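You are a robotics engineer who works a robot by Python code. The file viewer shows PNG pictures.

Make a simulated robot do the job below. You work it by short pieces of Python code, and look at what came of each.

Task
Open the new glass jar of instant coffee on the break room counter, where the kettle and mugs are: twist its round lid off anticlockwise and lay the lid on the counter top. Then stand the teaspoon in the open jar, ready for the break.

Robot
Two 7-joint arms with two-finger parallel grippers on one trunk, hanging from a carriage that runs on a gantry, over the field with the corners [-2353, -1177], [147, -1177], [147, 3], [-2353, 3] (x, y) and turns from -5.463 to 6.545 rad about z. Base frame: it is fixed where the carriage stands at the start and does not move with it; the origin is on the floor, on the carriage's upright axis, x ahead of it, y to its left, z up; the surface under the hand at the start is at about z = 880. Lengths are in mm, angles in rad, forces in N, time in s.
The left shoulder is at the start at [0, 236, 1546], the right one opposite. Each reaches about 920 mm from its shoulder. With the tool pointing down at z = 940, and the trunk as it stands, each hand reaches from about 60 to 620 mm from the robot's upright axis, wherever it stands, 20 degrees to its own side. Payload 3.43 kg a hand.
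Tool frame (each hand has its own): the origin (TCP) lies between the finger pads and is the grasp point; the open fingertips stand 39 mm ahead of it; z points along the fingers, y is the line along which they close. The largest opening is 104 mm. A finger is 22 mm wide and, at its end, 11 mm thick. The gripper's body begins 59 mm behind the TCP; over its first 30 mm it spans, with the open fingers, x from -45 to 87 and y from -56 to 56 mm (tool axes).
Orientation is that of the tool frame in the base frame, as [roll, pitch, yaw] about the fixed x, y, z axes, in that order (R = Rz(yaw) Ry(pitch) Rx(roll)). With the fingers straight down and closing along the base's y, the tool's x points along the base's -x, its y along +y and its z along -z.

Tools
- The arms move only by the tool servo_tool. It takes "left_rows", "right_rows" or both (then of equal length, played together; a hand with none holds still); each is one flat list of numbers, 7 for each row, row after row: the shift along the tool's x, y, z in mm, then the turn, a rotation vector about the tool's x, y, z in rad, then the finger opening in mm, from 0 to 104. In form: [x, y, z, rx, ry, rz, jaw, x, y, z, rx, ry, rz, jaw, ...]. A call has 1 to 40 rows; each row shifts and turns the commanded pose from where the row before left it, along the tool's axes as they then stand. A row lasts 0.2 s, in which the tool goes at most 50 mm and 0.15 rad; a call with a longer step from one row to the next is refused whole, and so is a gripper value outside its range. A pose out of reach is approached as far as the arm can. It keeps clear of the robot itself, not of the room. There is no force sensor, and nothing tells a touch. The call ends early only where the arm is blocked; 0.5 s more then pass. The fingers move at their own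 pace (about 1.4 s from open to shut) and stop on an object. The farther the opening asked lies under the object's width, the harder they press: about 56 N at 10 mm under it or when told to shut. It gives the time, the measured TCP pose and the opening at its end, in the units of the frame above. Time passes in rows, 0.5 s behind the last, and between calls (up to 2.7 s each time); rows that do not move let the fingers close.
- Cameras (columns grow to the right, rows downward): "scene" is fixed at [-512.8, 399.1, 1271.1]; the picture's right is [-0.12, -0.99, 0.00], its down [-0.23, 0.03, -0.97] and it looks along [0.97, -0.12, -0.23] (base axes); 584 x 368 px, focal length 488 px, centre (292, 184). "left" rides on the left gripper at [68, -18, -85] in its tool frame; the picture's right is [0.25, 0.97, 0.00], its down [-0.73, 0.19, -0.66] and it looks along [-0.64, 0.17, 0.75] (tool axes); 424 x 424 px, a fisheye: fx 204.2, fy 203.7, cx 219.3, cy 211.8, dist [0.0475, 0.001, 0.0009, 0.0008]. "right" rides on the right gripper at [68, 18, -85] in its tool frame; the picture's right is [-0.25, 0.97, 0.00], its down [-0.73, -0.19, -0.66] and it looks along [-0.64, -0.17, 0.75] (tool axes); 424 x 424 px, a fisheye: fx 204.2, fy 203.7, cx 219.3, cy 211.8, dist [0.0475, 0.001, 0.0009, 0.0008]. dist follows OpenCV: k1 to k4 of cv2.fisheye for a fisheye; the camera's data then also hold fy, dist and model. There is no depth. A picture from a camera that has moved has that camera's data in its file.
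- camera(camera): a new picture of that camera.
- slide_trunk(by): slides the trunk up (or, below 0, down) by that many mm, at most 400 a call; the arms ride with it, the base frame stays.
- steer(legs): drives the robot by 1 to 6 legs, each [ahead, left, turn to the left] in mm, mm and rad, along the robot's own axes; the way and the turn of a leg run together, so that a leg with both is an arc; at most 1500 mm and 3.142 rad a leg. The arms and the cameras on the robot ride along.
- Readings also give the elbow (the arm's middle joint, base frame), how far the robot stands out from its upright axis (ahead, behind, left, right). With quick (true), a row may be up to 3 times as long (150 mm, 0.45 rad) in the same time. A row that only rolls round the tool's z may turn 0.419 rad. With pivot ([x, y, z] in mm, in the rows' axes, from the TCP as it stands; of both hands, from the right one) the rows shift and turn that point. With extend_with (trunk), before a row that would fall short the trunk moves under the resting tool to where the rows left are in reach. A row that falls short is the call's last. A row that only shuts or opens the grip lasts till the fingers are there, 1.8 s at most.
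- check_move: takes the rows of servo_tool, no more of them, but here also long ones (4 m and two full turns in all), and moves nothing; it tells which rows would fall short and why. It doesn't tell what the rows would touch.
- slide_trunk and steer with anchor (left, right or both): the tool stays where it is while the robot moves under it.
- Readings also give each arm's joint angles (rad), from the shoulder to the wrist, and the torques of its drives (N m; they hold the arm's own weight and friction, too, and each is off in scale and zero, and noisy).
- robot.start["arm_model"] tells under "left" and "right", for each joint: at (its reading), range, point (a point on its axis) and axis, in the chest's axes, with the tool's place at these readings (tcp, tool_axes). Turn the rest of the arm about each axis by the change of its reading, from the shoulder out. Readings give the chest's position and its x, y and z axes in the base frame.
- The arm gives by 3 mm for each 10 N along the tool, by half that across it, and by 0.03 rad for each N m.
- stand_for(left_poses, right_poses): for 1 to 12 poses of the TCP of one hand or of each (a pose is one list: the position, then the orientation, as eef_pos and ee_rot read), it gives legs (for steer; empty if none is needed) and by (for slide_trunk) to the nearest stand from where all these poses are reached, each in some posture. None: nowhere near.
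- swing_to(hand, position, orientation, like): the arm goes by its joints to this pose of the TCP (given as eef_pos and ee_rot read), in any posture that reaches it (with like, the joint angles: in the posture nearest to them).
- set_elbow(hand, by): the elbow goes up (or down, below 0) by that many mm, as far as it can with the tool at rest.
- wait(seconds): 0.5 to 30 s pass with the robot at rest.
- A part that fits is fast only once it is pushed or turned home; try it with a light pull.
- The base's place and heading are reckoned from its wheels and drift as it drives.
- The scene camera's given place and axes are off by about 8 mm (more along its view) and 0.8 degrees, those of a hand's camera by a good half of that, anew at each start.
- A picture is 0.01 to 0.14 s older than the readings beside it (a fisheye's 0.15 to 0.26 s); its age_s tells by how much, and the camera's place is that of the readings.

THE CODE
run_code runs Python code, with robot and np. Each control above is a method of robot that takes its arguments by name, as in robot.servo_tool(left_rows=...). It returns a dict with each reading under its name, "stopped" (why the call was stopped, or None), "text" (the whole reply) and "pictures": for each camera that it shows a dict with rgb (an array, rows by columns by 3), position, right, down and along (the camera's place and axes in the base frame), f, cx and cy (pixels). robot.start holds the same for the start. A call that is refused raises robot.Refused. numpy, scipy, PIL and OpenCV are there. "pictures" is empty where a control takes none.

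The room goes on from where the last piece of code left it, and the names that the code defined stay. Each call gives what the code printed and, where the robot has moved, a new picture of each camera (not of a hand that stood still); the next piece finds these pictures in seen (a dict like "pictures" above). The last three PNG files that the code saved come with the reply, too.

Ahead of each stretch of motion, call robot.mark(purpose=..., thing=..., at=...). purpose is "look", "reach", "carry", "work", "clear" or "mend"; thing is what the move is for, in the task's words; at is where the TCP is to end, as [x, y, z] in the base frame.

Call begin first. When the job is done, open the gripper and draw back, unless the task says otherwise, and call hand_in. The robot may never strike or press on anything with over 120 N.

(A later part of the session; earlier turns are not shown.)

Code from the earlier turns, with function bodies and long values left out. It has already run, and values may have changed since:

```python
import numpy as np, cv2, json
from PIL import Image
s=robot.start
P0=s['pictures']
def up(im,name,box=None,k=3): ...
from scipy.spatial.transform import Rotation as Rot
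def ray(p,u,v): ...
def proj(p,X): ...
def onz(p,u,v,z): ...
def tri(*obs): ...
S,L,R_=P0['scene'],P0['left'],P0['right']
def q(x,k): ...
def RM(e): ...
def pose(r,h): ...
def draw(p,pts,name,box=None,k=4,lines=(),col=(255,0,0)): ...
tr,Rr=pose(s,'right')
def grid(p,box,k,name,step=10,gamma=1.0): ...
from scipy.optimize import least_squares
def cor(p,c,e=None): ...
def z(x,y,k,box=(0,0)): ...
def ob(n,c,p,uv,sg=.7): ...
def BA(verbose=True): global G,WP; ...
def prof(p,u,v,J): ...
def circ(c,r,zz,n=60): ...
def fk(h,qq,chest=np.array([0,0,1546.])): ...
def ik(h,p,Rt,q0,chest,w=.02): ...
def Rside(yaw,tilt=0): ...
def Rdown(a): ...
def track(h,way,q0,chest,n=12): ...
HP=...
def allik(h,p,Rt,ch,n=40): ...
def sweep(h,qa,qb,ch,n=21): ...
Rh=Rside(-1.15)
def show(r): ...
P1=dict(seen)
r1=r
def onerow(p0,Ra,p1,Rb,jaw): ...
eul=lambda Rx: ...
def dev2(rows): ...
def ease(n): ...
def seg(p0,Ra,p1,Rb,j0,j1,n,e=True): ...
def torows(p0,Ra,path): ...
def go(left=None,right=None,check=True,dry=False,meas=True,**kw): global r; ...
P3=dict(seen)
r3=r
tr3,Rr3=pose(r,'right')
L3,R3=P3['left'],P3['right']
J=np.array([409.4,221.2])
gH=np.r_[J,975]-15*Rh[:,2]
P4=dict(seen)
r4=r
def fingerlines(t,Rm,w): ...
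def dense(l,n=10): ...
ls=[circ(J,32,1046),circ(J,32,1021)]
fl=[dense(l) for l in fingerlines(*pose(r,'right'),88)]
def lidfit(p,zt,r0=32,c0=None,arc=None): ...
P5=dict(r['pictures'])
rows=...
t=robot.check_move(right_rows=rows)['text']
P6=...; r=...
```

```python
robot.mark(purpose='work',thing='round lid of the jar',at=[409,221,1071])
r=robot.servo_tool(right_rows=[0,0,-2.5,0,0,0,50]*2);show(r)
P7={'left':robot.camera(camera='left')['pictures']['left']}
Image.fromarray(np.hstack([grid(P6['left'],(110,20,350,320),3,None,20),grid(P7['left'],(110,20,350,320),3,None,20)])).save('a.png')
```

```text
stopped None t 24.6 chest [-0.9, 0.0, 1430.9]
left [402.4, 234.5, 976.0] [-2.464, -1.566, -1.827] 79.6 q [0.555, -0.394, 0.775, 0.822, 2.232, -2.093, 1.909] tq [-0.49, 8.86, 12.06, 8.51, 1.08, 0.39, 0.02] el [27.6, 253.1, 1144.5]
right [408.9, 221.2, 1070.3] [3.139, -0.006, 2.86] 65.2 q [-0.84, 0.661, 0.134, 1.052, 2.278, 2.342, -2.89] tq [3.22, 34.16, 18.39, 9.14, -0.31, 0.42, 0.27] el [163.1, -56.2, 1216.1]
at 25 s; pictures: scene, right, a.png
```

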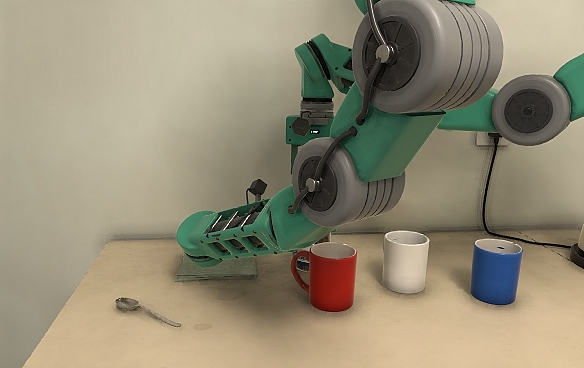

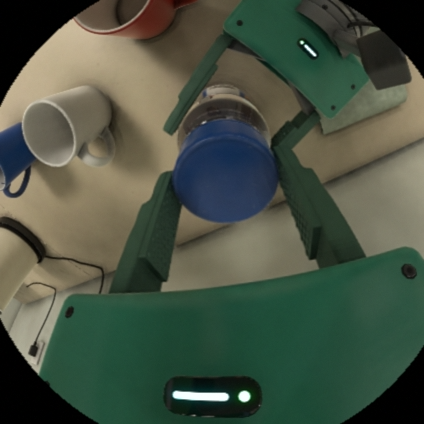

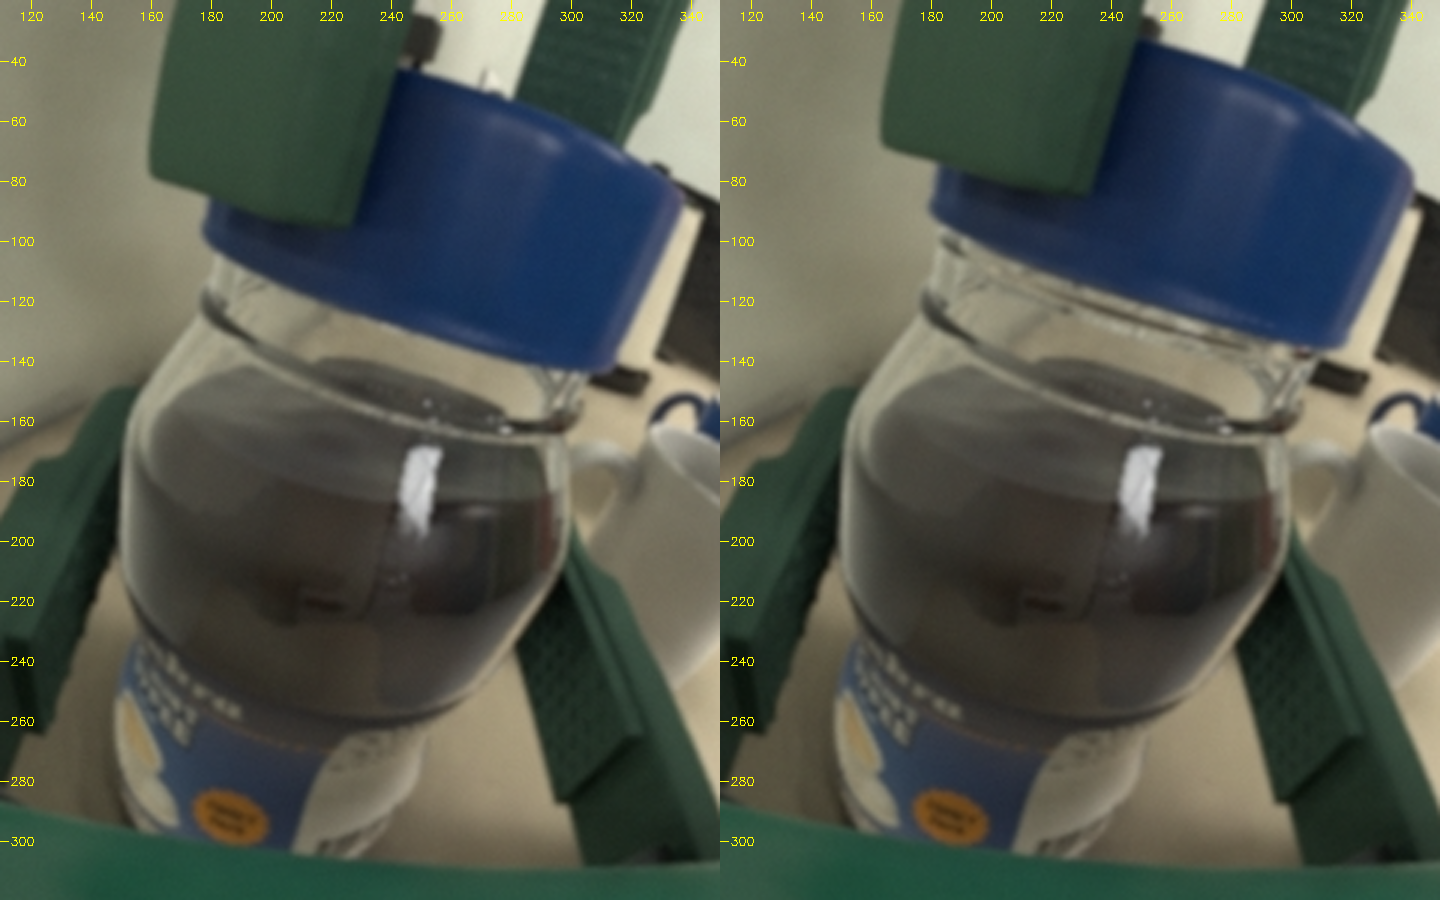

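```python
from scipy.interpolate import PchipInterpolator
def spl(p0,Ra,way,jaw):
    # way: list of (row index, position, rotation); smooth path through them, at rest at both ends
    ts=np.array([0]+[w[0] for w in way],float);Pp=np.array([p0]+[w[1] for w in way],float)
    rv=np.array([np.zeros(3)]+[Rot.from_matrix(Ra.T@w[2]).as_rotvec() for w in way])
    Y=np.c_[Pp,rv];f=PchipInterpolator(np.r_[-1,ts,ts[-1]+1],np.vstack([Y[0],Y,Y[-1]]))
    return [(f(i)[:3],Ra@Rot.from_rotvec(f(i)[3:]).as_matrix(),jaw(i) if callable(jaw) else jaw) for i in range(1,int(ts[-1])+1)]
pr,Rr_=pose(r,'right')
LID=np.array([465,55.])
rp=spl(pr,Rr_,[(3,np.r_[pr[:2],1097],Rdown(-.31)),(5,np.r_[pr[:2]+[3,-10],1112],Rdown(-.42)),(9,[452,95,1085],Rdown(-.45)),(12,[465,55,995],Rdown(-.45)),(16,np.r_[LID,930],Rdown(-.45))],50)
pl,Rl_=pose(r,'left')
pre2=gH-90*Rh[:,2]+[0,0,10]
lp=[(pl,Rl_,66)]*5+[(pl,Rl_,104)]*4+seg(pl,Rl_,pre2,Rh,104,104,7)
for p,_,_ in rp: print(p.round(),end=' ')
robot.mark(purpose='carry',thing='round lid of the jar',at=[465,55,920])
go(left=lp,right=rp)
```

```text
[ 409.  221. 1075.] [ 409.  221. 1086.] [ 409.  221. 1097.] [ 410.  218. 1107.] [ 412.  211. 1112.] [ 418.  192. 1110.] [ 430.  158. 1104.] [ 443.  122. 1096.] [ 452.   95. 1085.] [ 458.   77. 1061.] [ 463.   61. 1025.] [465.  55. 995.] [465.  55. 973.] [465.  55. 952.] [465.  55. 936.] [465.  55. 930.] every row is in reach
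left err [ 1.3 -0.3 -2.5] [ 0.003 -0.003 -0.   ]
right err [-0.1 -1.4  0.7] [-0.007 -0.002  0.   ]
stopped None t 28.3 chest [0.1, -1.1, 1444.7]
left [367.8, 316.7, 982.5] [-1.965, -1.566, -2.327] 104.0 q [0.78, -0.246, 0.63, 0.824, 2.386, -2.456, 2.131] tq [-1.25, 10.75, 12.06, 8.36, 1.15, 0.68, 0.0] el [39.7, 275.1, 1150.6]
right [464.9, 53.6, 930.7] [-3.136, 0.005, 2.692] 65.2 q [-0.56, 0.335, 0.23, 1.025, 2.506, 1.937, -2.761] tq [3.13, 28.64, 17.31, 9.94, -0.2, 0.28, 0.32] el [146.0, -146.3, 1175.6]
at 28 s; pictures: scene, right, left
```

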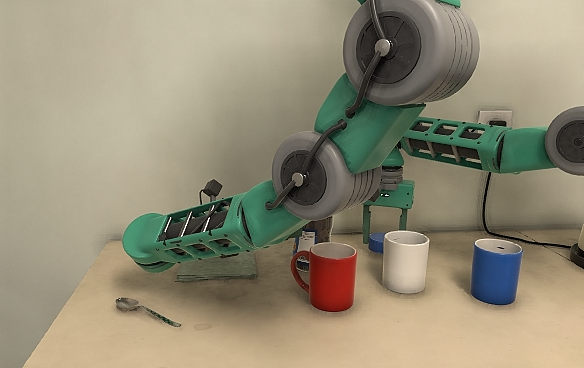

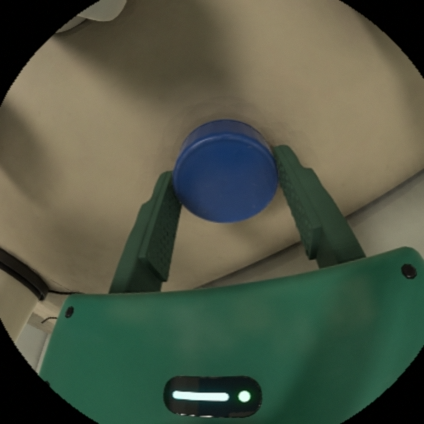

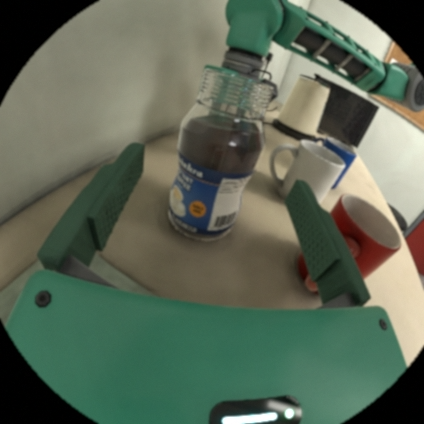

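```python
P8=dict(seen);r8=r
ls=[circ(J,29,1043),circ(J,39.5,885)]
a=draw(cor(P8['left'],'left'),[],None,(150,40,300,250),5,ls);b_=grid(P8['left'],(150,40,300,250),5,None)
Image.fromarray(np.hstack([a,b_])).save('a.png')
tr8,Rr8=pose(r,'right')
c=tr8+Rr8@[0,0,41]
a=draw(cor(P8['scene'],'scene'),[],None,(350,190,430,270),10,[circ(c,32,c[2]),circ(c,32,c[2]+25),circ(c,32,879)]+fingerlines(tr8,Rr8,65));b_=grid(P8['scene'],(350,190,430,270),10,None)
Image.fromarray(np.hstack([a,b_])).save('b.png')
draw(cor(P8['right'],'right'),[],'c.png',(120,70,330,260),5,[circ(c,32,c[2]),circ(c,32,c[2]+25)])
L1=P1['left'];b1=(170,0)
ob('stain','left',L1,z(738,77,6,b1),.5);ob('htip','left',L1,z(869,140,6,b1),.8);ob('c1','left',L1,z(166,628,6,b1),1);ob('c2','left',L1,z(716,752,6,b1),1);ob('c4','left',L1,z(78,1088,6,b1),1.2);ob('c3','left',L1,z(538,1185,6,b1),1.2);ob('bowl','left',L1,z(1075,540,6,b1),1)
BA()
```

```text
scene [ 9.5  1.1 -0.2] [-0.21  0.59 -1.11]
left [ 0.2 -3.6  2.6] [-0.05 -0.04  0.01]
right [-3.9  2.4  0.3] [-0.15  0.14 -0.05]
g [ 10.3  53.1  38.  -31.3  23.7  47.1 -69.9] cost 30.121751139012996
lid [ 409.4  221.2 1046. ] [0.4 0.4 0.7]
htip [183.7 464.8 880.9] [1.6 1.  2. ]
bowl [255.4 557.  887.6] [1.9 1.6 2.2]
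stain [182.1 430.3 878.1] [1.3 0.8 1.8]
c1 [356.7 336.3 886.4] [1.4 1.  2.4]
c2 [349.5 488.2 879.8] [1.9 1.7 2.4]
c3 [492.  483.5 898.7] [2.5 2.  2.9]
c4 [499.9 337.6 886.2] [2.1 1.4 2.8]
red [243.5 214.8 973.8] [2.5 1.4 1.8]
white [293.8  68.2 975.1] [2.9 1.8 1.9]
cable [ 566.3 -248.2  884.5] [4.7 4.  4.1]
plug [ 572.4 -247.  1109.6] [3.  3.8 2.9]
sock1 [ 590.9 -207.7 1099.6] [2.6 2.9 2.5]
sock2 [ 592.6 -205.5 1181.9] [2.6 3.1 2. ]
sock3 [ 591.2 -290.  1181.5] [3.3 4.3 2.7]
('c3', 'right', array([ 1.2, -2.3]))
('red', 'left', array([-1.7, -0.3]))
(array([ 10., -53., -31.]), 'left', array([1.4, 0.2]))
(array([-10., -45.,  38.]), 'left', array([-1.8, -0.1]))
(array([ 10., -45.,  38.]), 'left', array([-2.4,  0.3]))
at 28 s; pictures: a.png, b.png, c.png
```

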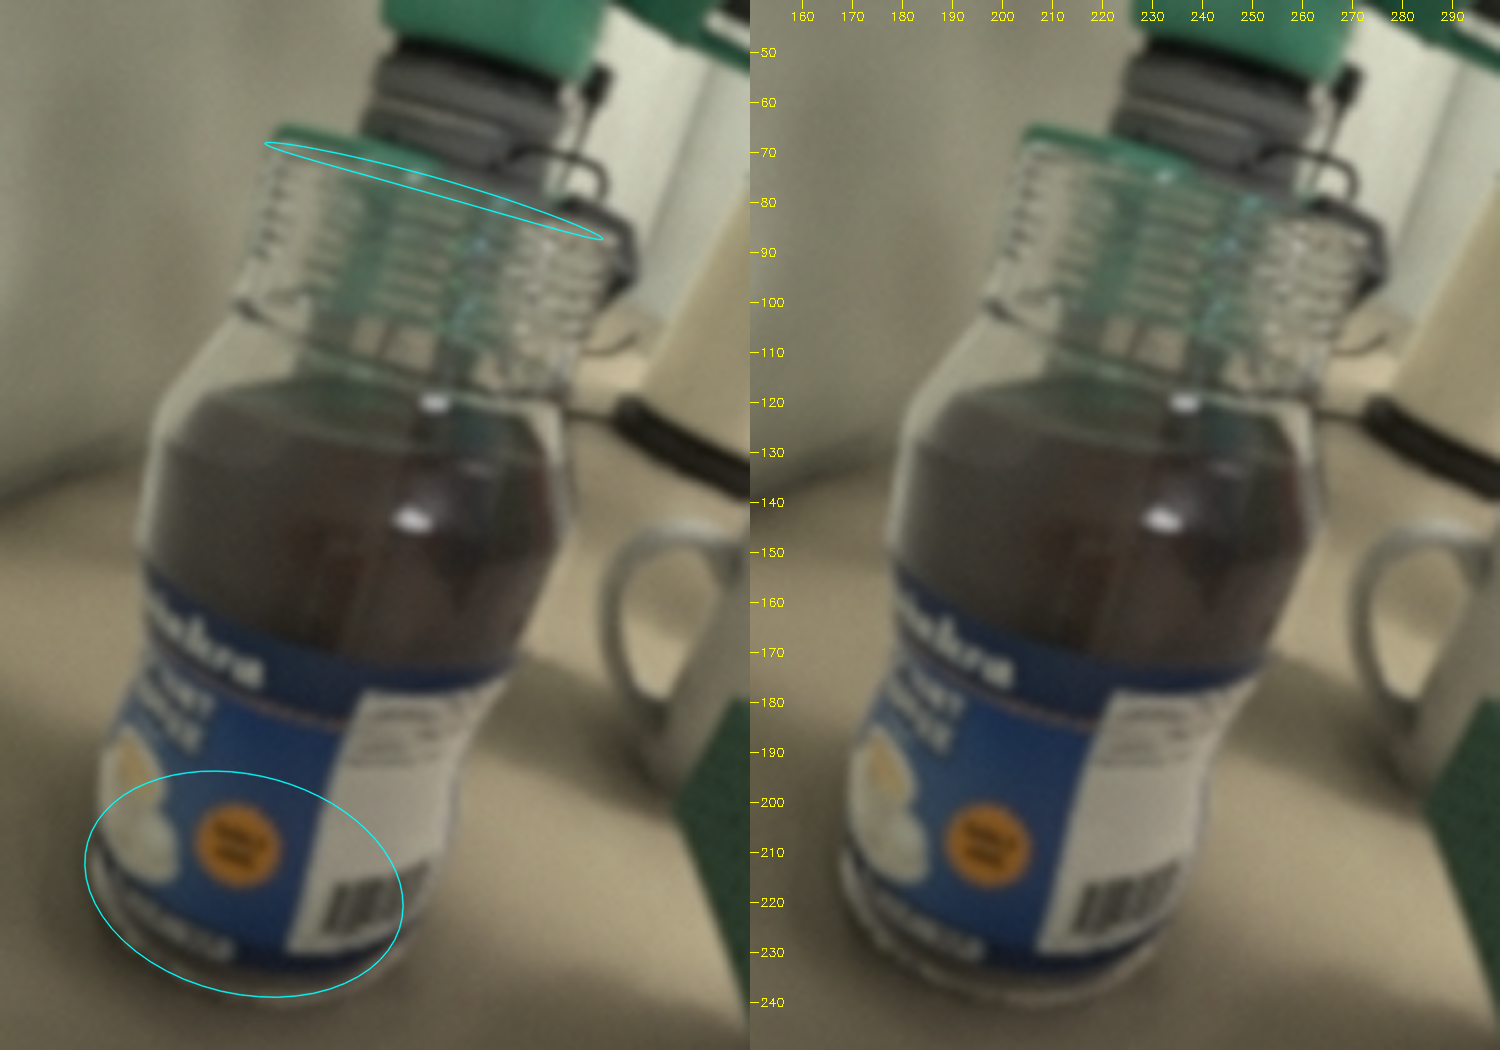

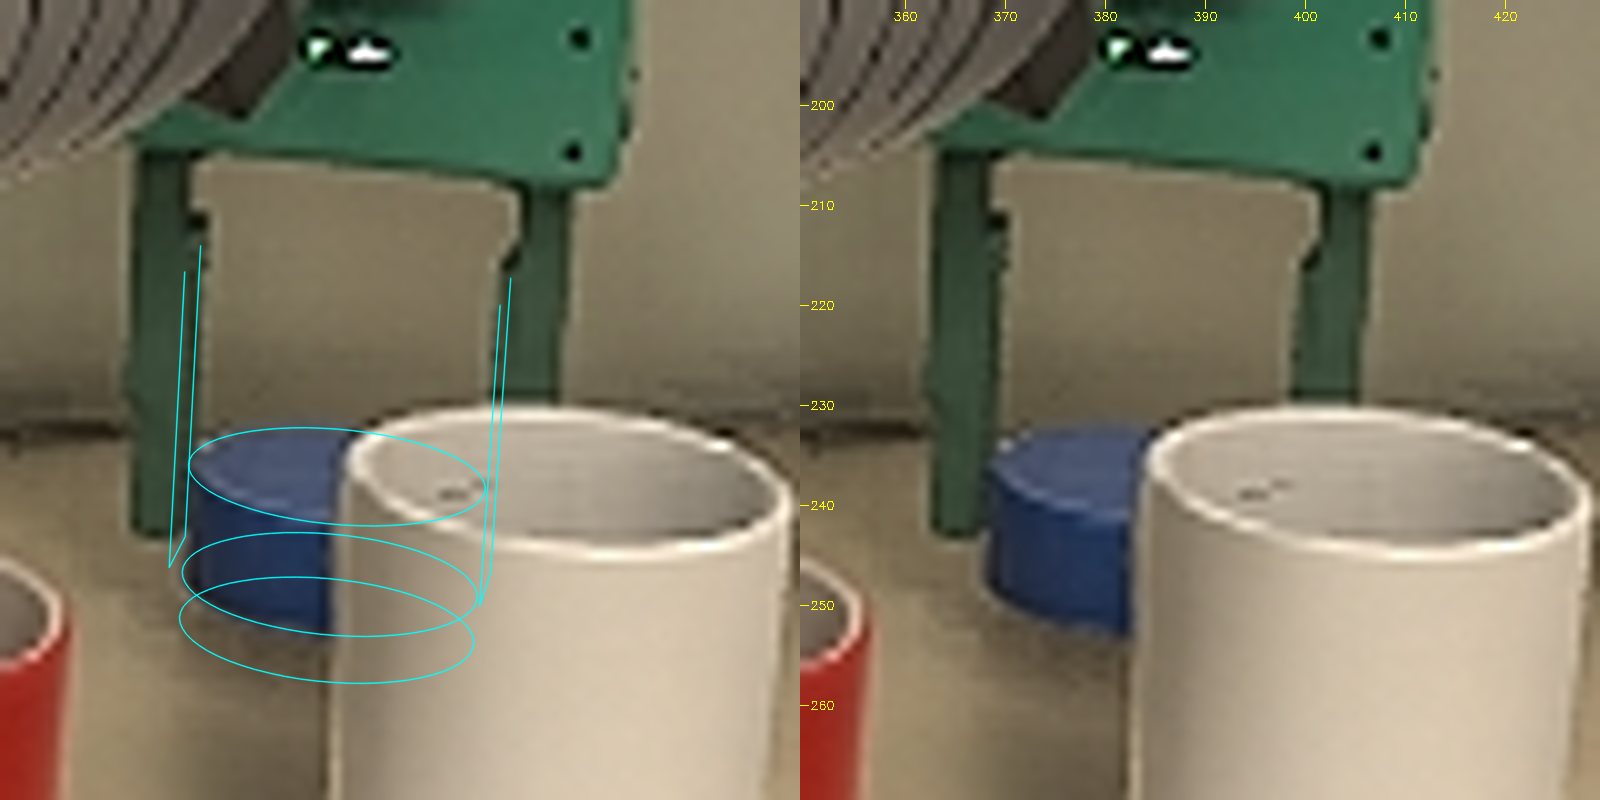

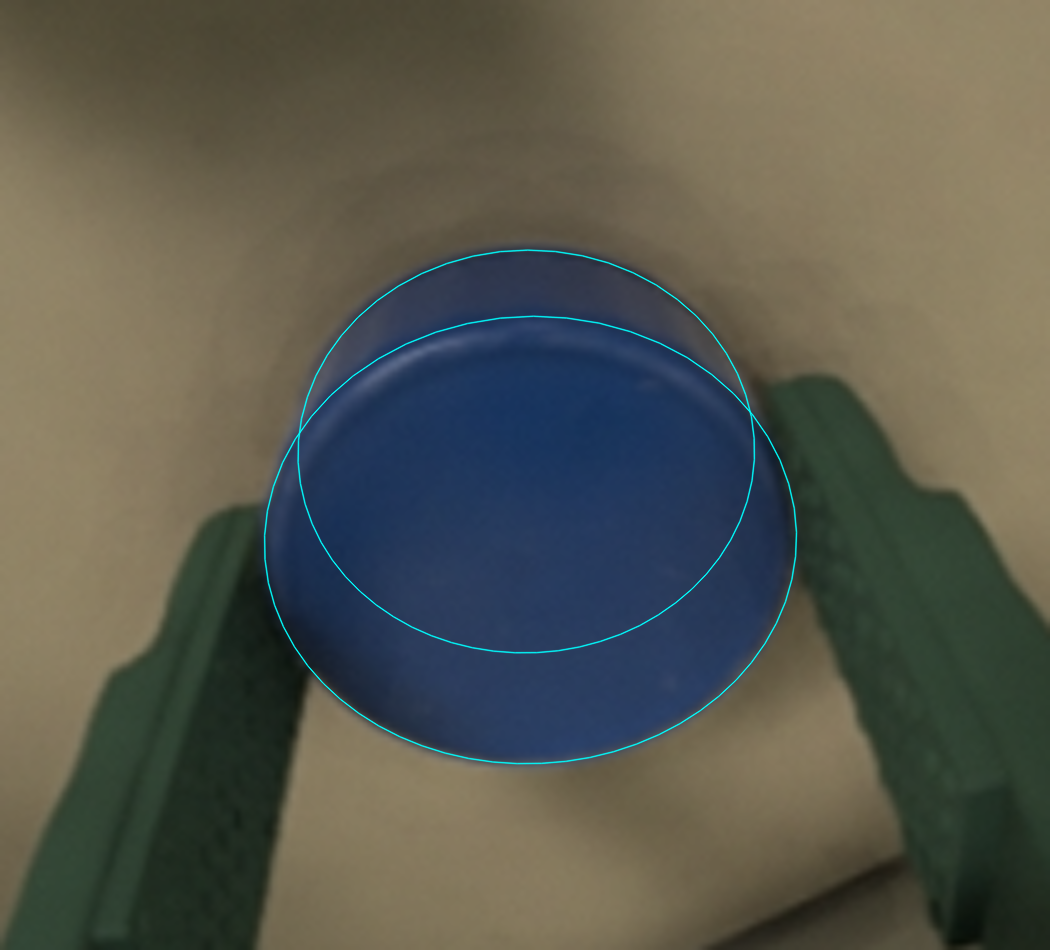

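```python
a=[grid(P['right'],(90,120,370,300),3,None,20,.6) for P in (P0,P3,P8)]
b_=[grid(P['left'],(30,120,380,320),3,None,20,.6) for P in (P3,P4)]
Image.fromarray(np.hstack([grid(P3['right'],(100,130,360,290),3,None,20,.55),grid(P8['right'],(100,130,360,290),3,None,20,.55)])).resize((1950,600)).save('a.png')
grid(P8['right'],(105,135,345,285),7,'b.png',10,.55)
```

```text
at 28 s; pictures: a.png, b.png
```

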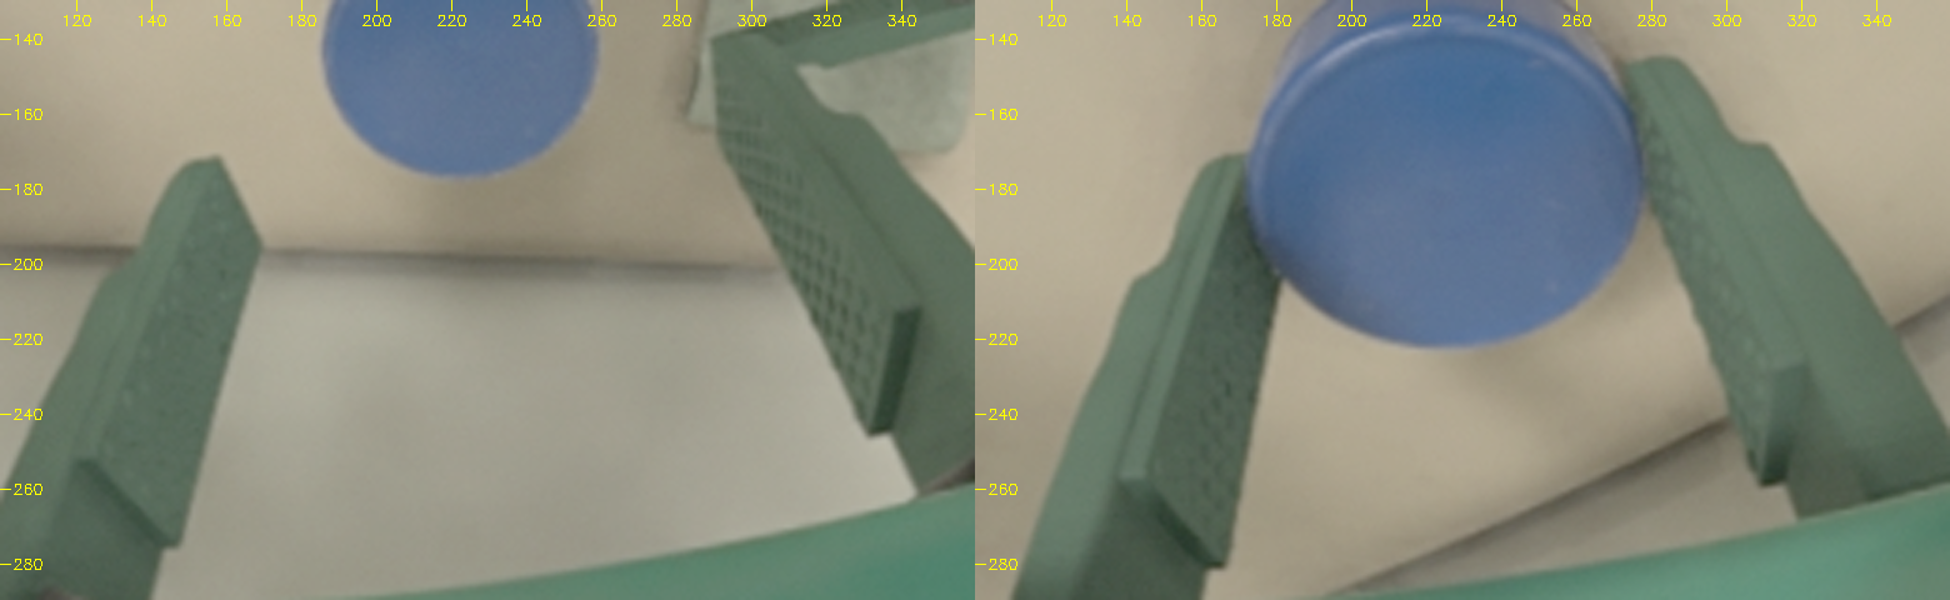

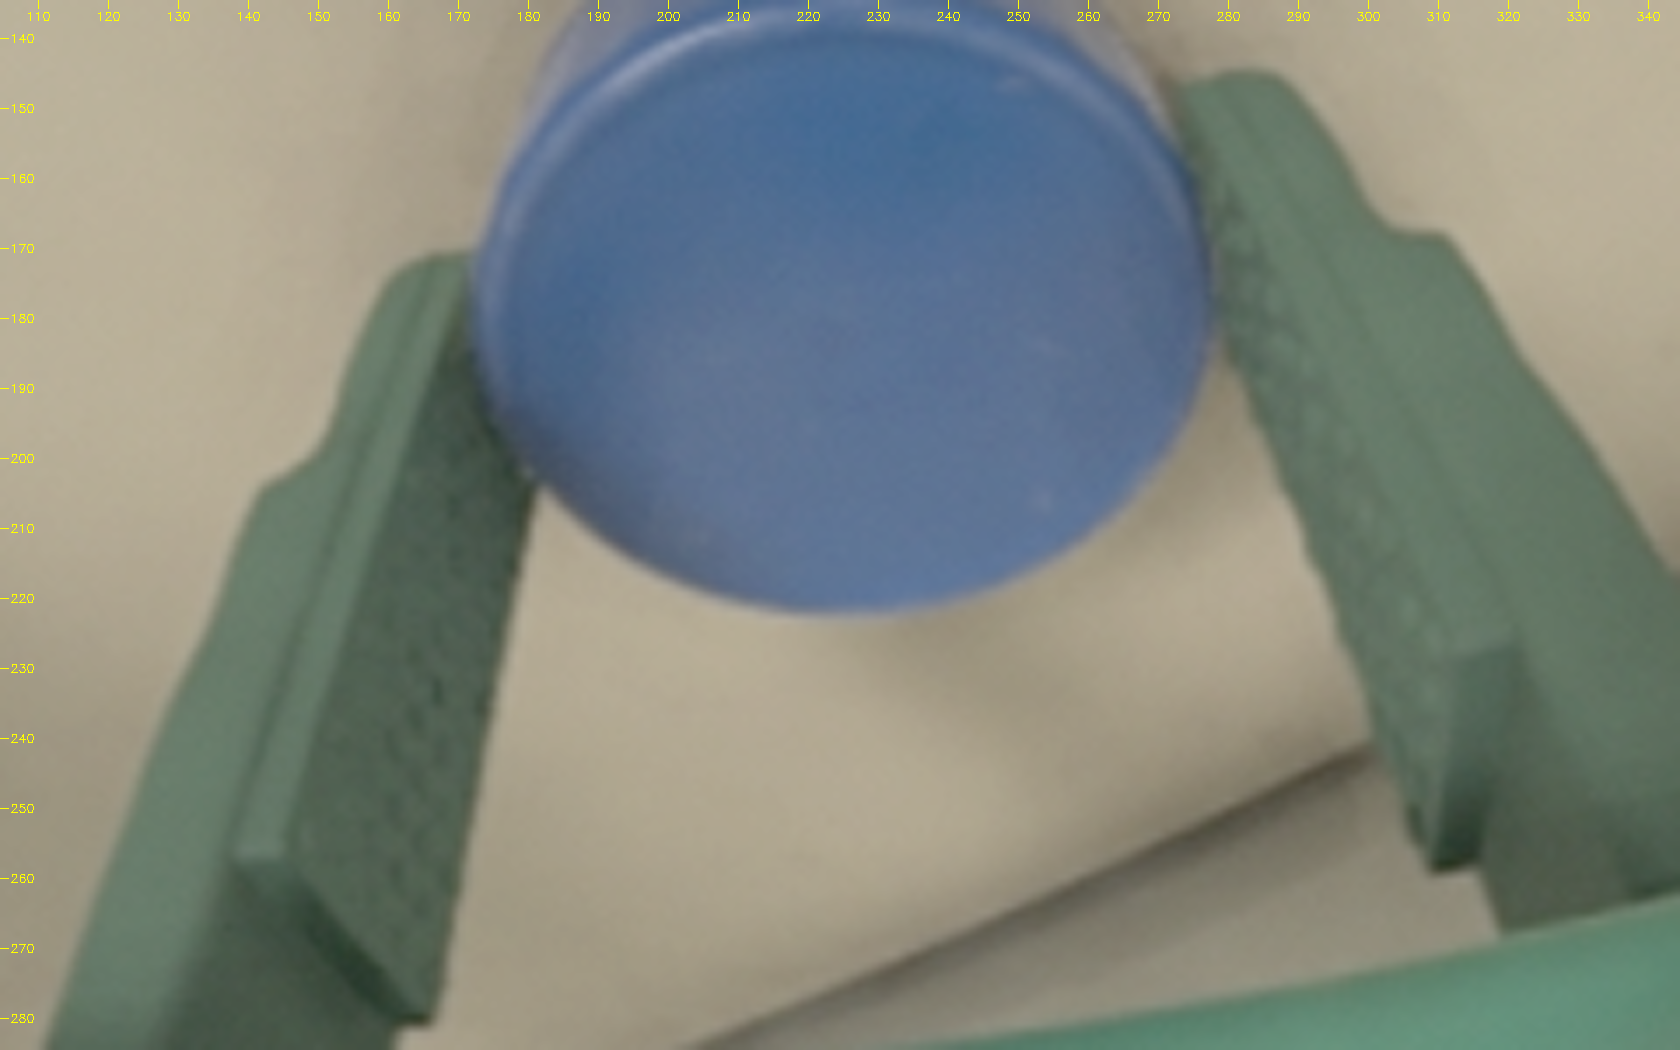

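```python
def intool(p,c,t,Rm,uv,x):
    o,d=ray(cor(p,c),*uv);o=Rm.T@(o-t);d=Rm.T@d;return (o+d*(x-o[0])/d[0]).round(1)
b=(20,110)
print(104,[intool(R_,'right',tr,Rr,z(*xy,4,b),x) for xy,x in(((519,251),10.3),((1120,110),10.3),((376,556),10.3),((1337,376),10.3),((466,647),-10.3),((1298,508),-10.3))])
b=(100,130)
print(88,[intool(R3,'right',tr3,Rr3,z(*xy,3.75,b),x) for xy,x in(((219,156),10.3),((711,39),10.3),((97,460),10.3),((896,310),10.3),((180,545),-10.3),((868,433),-10.3))])
b=(105,135)
print(65,[intool(P8['right'],'right',tr8,Rr8,z(*xy,7,b),x) for xy,x in(((1178,90),10.3),((285,858),10.3),((1450,657),10.3),((432,1022),-10.3),((1430,870),-10.3))])
```

```text
104 [array([ 10.3, -53.5,  38. ]), array([10.3, 53.4, 39.1]), array([ 10.3, -52.9, -31.9]), array([ 10.3,  53.6, -31.3]), array([-10.3, -52.8, -31.2]), array([-10.3,  53.1, -30.8])]
88 [array([ 10.3, -46.1,  39.2]), array([10.3, 46.5, 40.7]), array([ 10.3, -45. , -32.7]), array([ 10.3,  46.1, -31.8]), array([-10.3, -45. , -31.9]), array([-10.3,  45.9, -31.7])]
65 [array([10.3, 32.7, 30. ]), array([ 10.3, -32.5, -39.4]), array([ 10.3,  32.1, -39.2]), array([-10.3, -33. , -38.4]), array([-10.3,  32.7, -38.4])]
at 28 s; pictures: none, as the robot has not moved
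```

```python
grid(P4['left'],(50,135,370,315),5,'a.png',10,.55)
grid(P4['right'],(150,10,424,200),6,'b.png',10,.55)
```

```text
at 28 s; pictures: a.png, b.png
```

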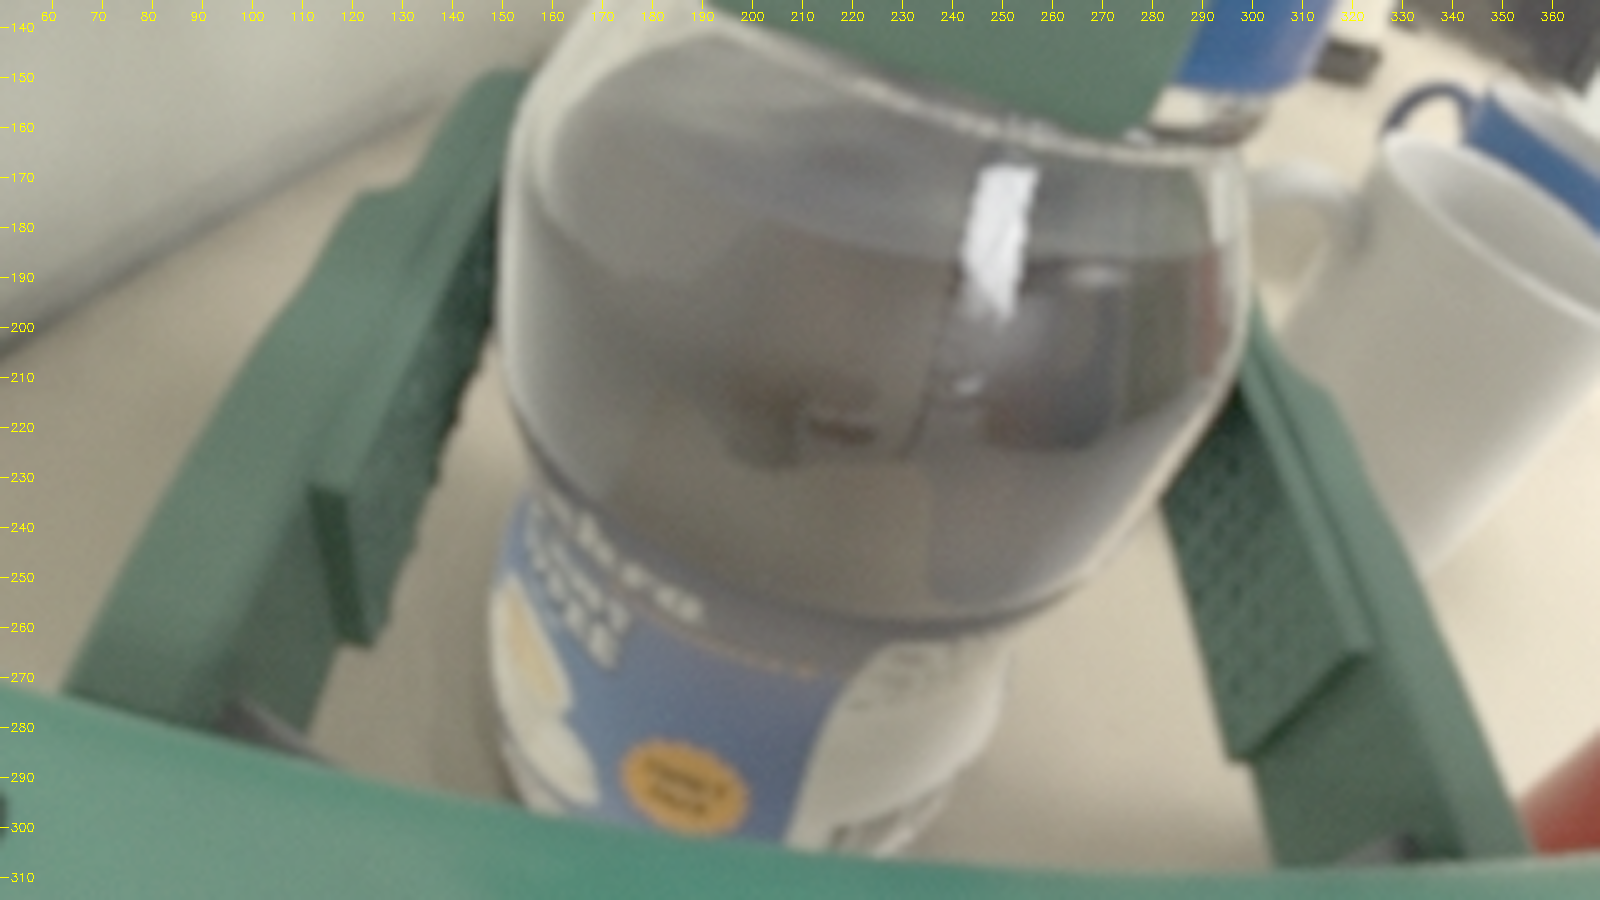

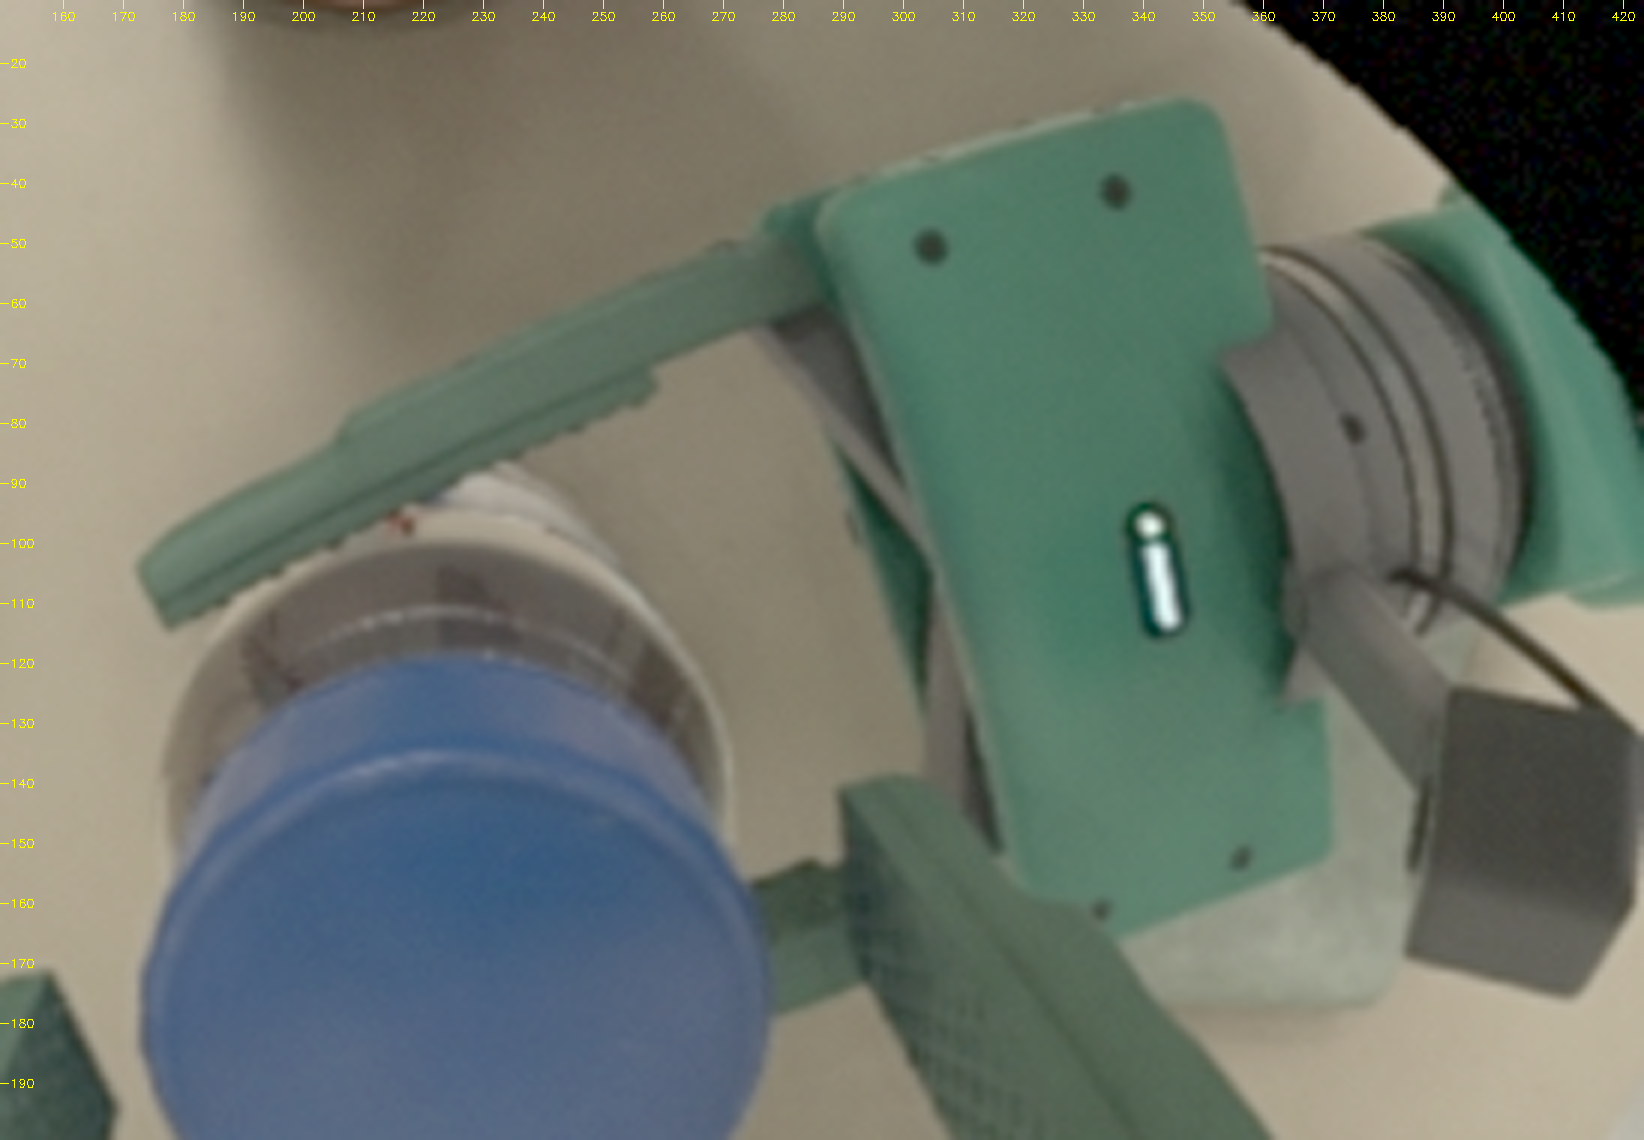

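```python
tl4,Rl4=pose(r4,'left');b=(50,135)
print(79.6,[intool(P4['left'],'left',tl4,Rl4,z(*xy,5,b),x) for xy,x in(((345,490),10.3),((372,645),-10.3),((1345,655),10.3),((1230,760),-10.3))])
print('tip seen from right',intool(P4['right'],'right',tl4,Rl4,z(170,630,6,(150,10)),-10.3),intool(P4['right'],'right',tl4,Rl4,z(650,403,6,(150,10)),-10.3))
tr4,Rr4=pose(r4,'right')
print('88',intool(P4['right'],'right',tr4,Rr4,z(838,790,6,(150,10)),10.3),intool(P4['right'],'right',tr4,Rr4,z(50,970,6,(150,10)),10.3))
# tool-frame camera place in each picture
for P,rr in((P0,s),(P3,r3),(P4,r4),(P8,r8)):
    t,Rm=pose(rr,'right');print((Rm.T@(P['right']['position']-t)).round(1),(Rm.T@P['right']['along']).round(3))
```

```text
79.6 [array([ 10.3, -39.4, -34.8]), array([-10.3, -39.3, -34.7]), array([ 10.3,  42. , -35.5]), array([-10.3,  42.6, -34.4])]
tip seen from right [-10.3  38.5  40.4] [-10.3  37.5 -35.8]
88 [10.3 45.3 36.2] [ 10.3 -45.7  35.8]
[ 67.2  17.3 -85.2] [-0.634 -0.167  0.755]
[ 68.2  17.5 -83.7] [-0.635 -0.165  0.755]
[ 67.6  17.4 -85. ] [-0.636 -0.166  0.754]
[ 67.   17.  -84.9] [-0.635 -0.165  0.755]
at 28 s; pictures: none, as the robot has not moved
```

```python
def nom(c):
    # camera in tool frame
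    ps=[P0[c],P3[c],P4[c],P8[c],P1[c]];rs=[s,r3,r4,r8,r1];pos=[];A=[]
    for p,rr in zip(ps,rs):
        t,Rm=pose(rr,c);pos.append(Rm.T@(p['position']-t));A.append(Rm.T@np.c_[p['right'],p['down'],p['along']])
    d={k:v for k,v in ps[0].items() if k!='rgb'};d['position']=np.mean(pos,0);d['right'],d['down'],d['along']=np.mean(A,0).T
    return d
NOM={c:nom(c) for c in('left','right')};print(NOM['left']['position'],NOM['right']['position'])
NOM['left']['position']=np.array([67.6,-17.7,-85.]);NOM['right']['position']=np.array([67.6,17.7,-85.])
I3=np.eye(3);Z3=np.zeros(3)
def it(c,uv,x): return intool(NOM[c],c,Z3,I3,uv,x)
D=[(103.8,'right',(20,110),4,[((519,251),1,0),((1120,110),1,0),((376,556),1,1),((1337,376),1,1),((466,647),-1,1),((1298,508),-1,1)]),
(104.1,'left',(20,110),4,[((497,140),1,0),((1108,279),1,0),((290,430),1,1),((1265,600),1,1),((330,562),-1,1),((1170,684),-1,1)]),
(87.9,'right',(100,130),3.75,[((219,156),1,0),((711,39),1,0),((97,460),1,1),((896,310),1,1),((180,545),-1,1),((868,433),-1,1)]),
(79.6,'left',(50,135),5,[((345,490),1,1),((372,645),-1,1),((1345,655),1,1),((1230,760),-1,1)]),
(65.2,'right',(105,135),7,[((1178,90),1,0),((285,858),1,1),((1450,657),1,1),((432,1022),-1,1),((1430,870),-1,1)])]
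for w,c,b,k,pts in D: print(w,c,[it(c,z(*xy,k,b),sx*10.3)[1:].tolist() for xy,sx,_ in pts])
```

```text
[ 67.44227728 -17.99947206 -85.09141566] [ 67.21234487  17.52360205 -84.58231899]
103.8 right [[-53.1, 38.6], [54.2, 39.9], [-52.6, -31.4], [54.3, -30.7], [-52.5, -30.8], [53.8, -30.4]]
104.1 left [[-52.6, 39.5], [55.3, 40.7], [-53.2, -29.5], [55.4, -30.1], [-52.1, -29.8], [55.1, -29.5]]
87.9 right [[-45.4, 36.4], [46.3, 38.1], [-44.1, -34.7], [46.0, -33.6], [-44.4, -33.8], [45.8, -33.4]]
79.6 left [[-40.2, -34.1], [-40.0, -34.1], [42.5, -34.8], [42.9, -33.8]]
65.2 right [[33.6, 31.5], [-32.3, -39.0], [33.1, -38.6], [-32.7, -38.1], [33.6, -38.0]]
at 28 s; pictures: none, as the robot has not moved
```

```python
def tipz(w): return 39.3-0.2*(104-w)
def campic(c,t,Rm):
    d=dict(NOM[c]);d['position']=t+Rm@NOM[c]['position']
    for k in('right','down','along'): d[k]=Rm@NOM[c][k]
    return cor(d,c)
im=np.asarray(R3['rgb']).astype(np.uint8).copy()
im0=np.asarray(R_['rgb']).astype(np.uint8)
outs=[]
for t,yaw in(((330,110,1130),-.5),((300,110,1120),-.5),((280,120,1100),-.5),((300,140,1160),-.55),((260,100,1100),-.5),((340,120,1180),-.55)):
    pc=campic('right',np.array(t,float),Rdown(yaw));pc['rgb']=im0
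    outs.append(draw(pc,[],None,None,1,[circ(J,29,1043),circ(J,32,1003),np.linspace(np.r_[J,1003],np.r_[J,1140],10)]))
    print(t,robot.check_move(right_rows=onerow(tr8,Rr8,[465,55,1020],Rdown(-.5),88)+onerow(np.array([465,55,1020.]),Rdown(-.5),t,Rdown(yaw),88))['text'])
Image.fromarray(np.vstack([np.hstack(outs[:3]),np.hstack(outs[3:])])).save('a.png')
```

```text
(330, 110, 1130) every row is in reach
(300, 110, 1120) every row is in reach
(280, 120, 1100) every row is in reach
(300, 140, 1160) every row is in reach
(260, 100, 1100) every row is in reach
(340, 120, 1180) every row is in reach
at 28 s; pictures: scene, a.png
```

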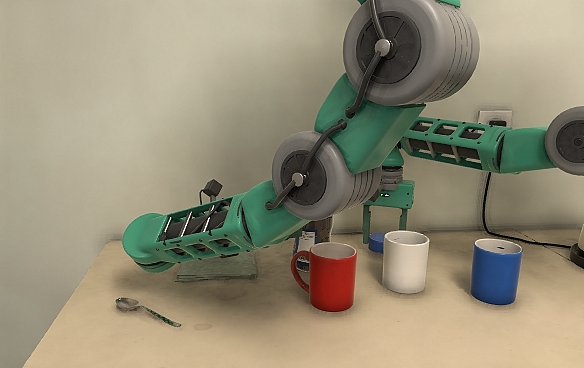

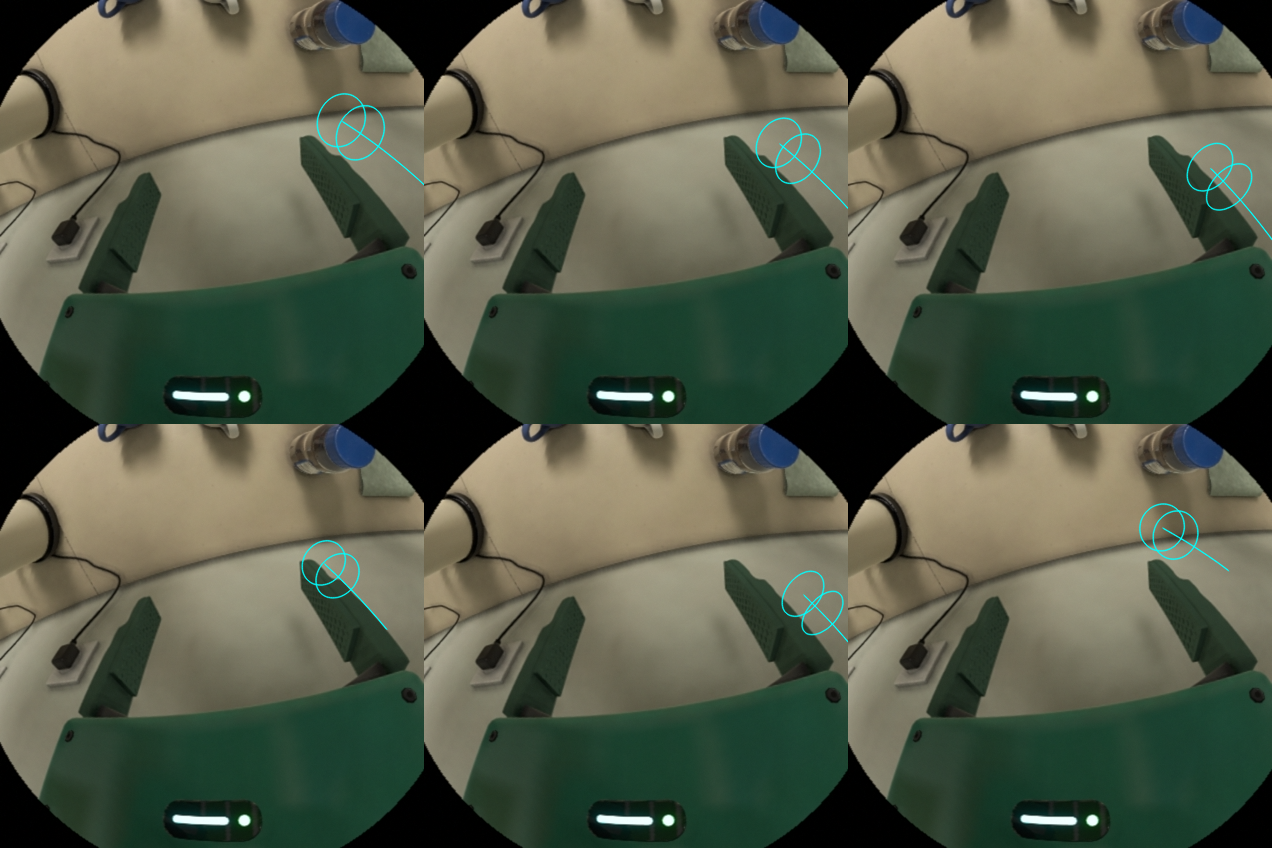

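```python
robot.mark(purpose='carry',thing='round lid of the jar',at=[465,55,920])
r=robot.servo_tool(right_rows=[0,0,5,0,0,0,50, 0,0,4,0,0,0,50, 0,0,2,0,0,0,50, 0,0,0,0,0,0,50]);show(r)
robot.mark(purpose='clear',thing='round lid of the jar',at=[325,110,1130])
r=robot.servo_tool(right_rows=[0,0,0,0,0,0,86]);show(r)
HT=np.array([183.7,464.8]);dS=np.array([255.4,557])-HT;dS/=np.linalg.norm(dS);aS=np.arctan2(dS[1],dS[0]);print(dS,aS)
GS=HT+25*dS
pr,Rr_=pose(r,'right');pl,Rl_=pose(r,'left')
rp=spl(pr,Rr_,[(3,np.r_[pr[:2],975],Rdown(-.46)),(7,[440,62,1075],Rdown(-.48)),(15,[325,110,1130],Rdown(-.5))],86)
Rs=Rdown(aS);rv=Rot.from_matrix(Rl_.T@Rs).as_rotvec();print(np.linalg.norm(rv))
lp=seg(pl,Rl_,np.r_[GS,965],Rs,104,24,17)
lp=[(p+[0,0,35*np.sin(np.pi*min(1,(i+1)/17))],Rm,j) for i,(p,Rm,j) in enumerate(lp)]
print(min((HP@Rm.T+p)[:,2].min() for p,Rm,j in lp),min(np.linalg.norm((HP@Rm.T+p)[:,:2]-[275,280],axis=1).min() for p,Rm,j in lp))
robot.mark(purpose='reach',thing='teaspoon',at=[round(GS[0]),round(GS[1]),900])
go(left=lp,right=rp)
```

```text
stopped None t 29.1 chest [0.1, -1.1, 1444.7]
left [367.9, 316.5, 982.6] [-1.933, -1.567, -2.361] 104.0 q [0.78, -0.246, 0.628, 0.824, 2.386, -2.454, 2.129] tq [-0.13, 10.92, 11.78, 8.17, 1.1, 0.61, 0.02] el [39.7, 275.1, 1150.6]
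right [465.3, 55.2, 921.9] [-3.138, 0.003, 2.692] 65.2 q [-0.56, 0.349, 0.211, 1.0, 2.527, 1.899, -2.742] tq [3.37, 27.7, 17.39, 9.28, -0.27, 0.29, 0.25] el [144.7, -144.4, 1175.9]
stopped None t 30.2 chest [0.1, -1.1, 1444.7]
left [367.9, 316.6, 982.6] [-1.943, -1.565, -2.349] 104.0 q [0.78, -0.246, 0.63, 0.824, 2.386, -2.456, 2.129] tq [-0.92, 10.58, 12.19, 8.15, 1.14, 0.59, -0.03] el [39.7, 275.1, 1150.6]
right [465.6, 54.1, 919.7] [-3.136, 0.003, 2.692] 86.5 q [-0.56, 0.351, 0.211, 1.0, 2.529, 1.897, -2.742] tq [3.09, 27.52, 17.7, 9.97, -0.31, 0.34, 0.31] el [144.7, -144.4, 1175.9]
[0.61388134 0.78939832] 0.9098282499317534
1.8348575675039065
926.0 16.426136886319803
every row is in reach
left err [-0.   2.3  1.8] [-0.001 -0.001 -0.004]
right err [-1.6  2.1 -0.4] [ 0.005 -0.    -0.001]
stopped None t 34.0 chest [0.3, 0.2, 1456.3]
left [199.0, 486.8, 966.8] [-3.14, 0.0, -2.236] 23.6 q [0.901, -0.506, 0.407, 1.848, 0.764, -2.178, 0.77] tq [-1.31, 5.6, 10.21, 10.37, -0.01, 0.09, 0.06] el [-33.5, 191.8, 1152.1]
right [323.4, 112.1, 1129.6] [3.137, -0.002, 2.641] 86.0 q [-0.817, -0.133, 0.929, 1.237, 1.953, 2.749, -3.014] tq [3.39, 22.42, 17.62, 9.37, -0.2, 0.24, 0.33] el [82.6, -148.1, 1209.4]
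at 34 s; pictures: scene, right, left
```

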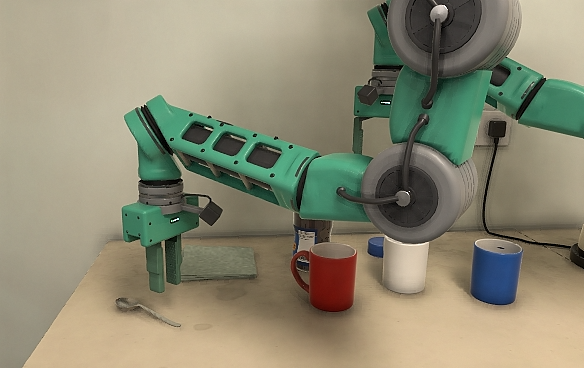

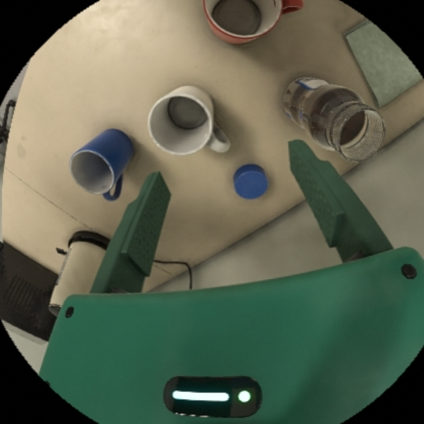

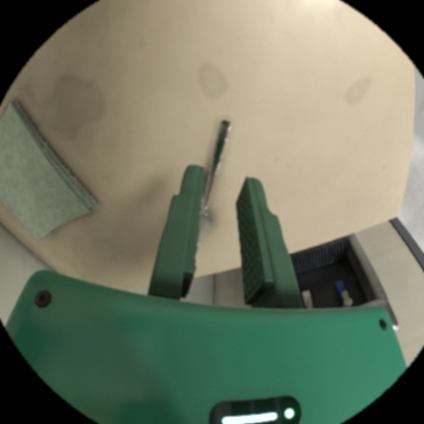

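```python
P9=dict(seen);r9=r
grid(P9['left'],(160,50,310,320),5,'a.png',10,.7)
grid(P9['scene'],(105,235,225,345),10,'b.png',10,.8)
a=draw(cor(P9['right'],'right'),[],None,(275,65,400,175),7,[circ(J,29,1043),circ(J,32,1003)])
Image.fromarray(np.hstack([a,grid(P9['right'],(275,65,400,175),7,None,10,.7)])).save('c.png')
```

```text
at 34 s; pictures: a.png, b.png, c.png
```

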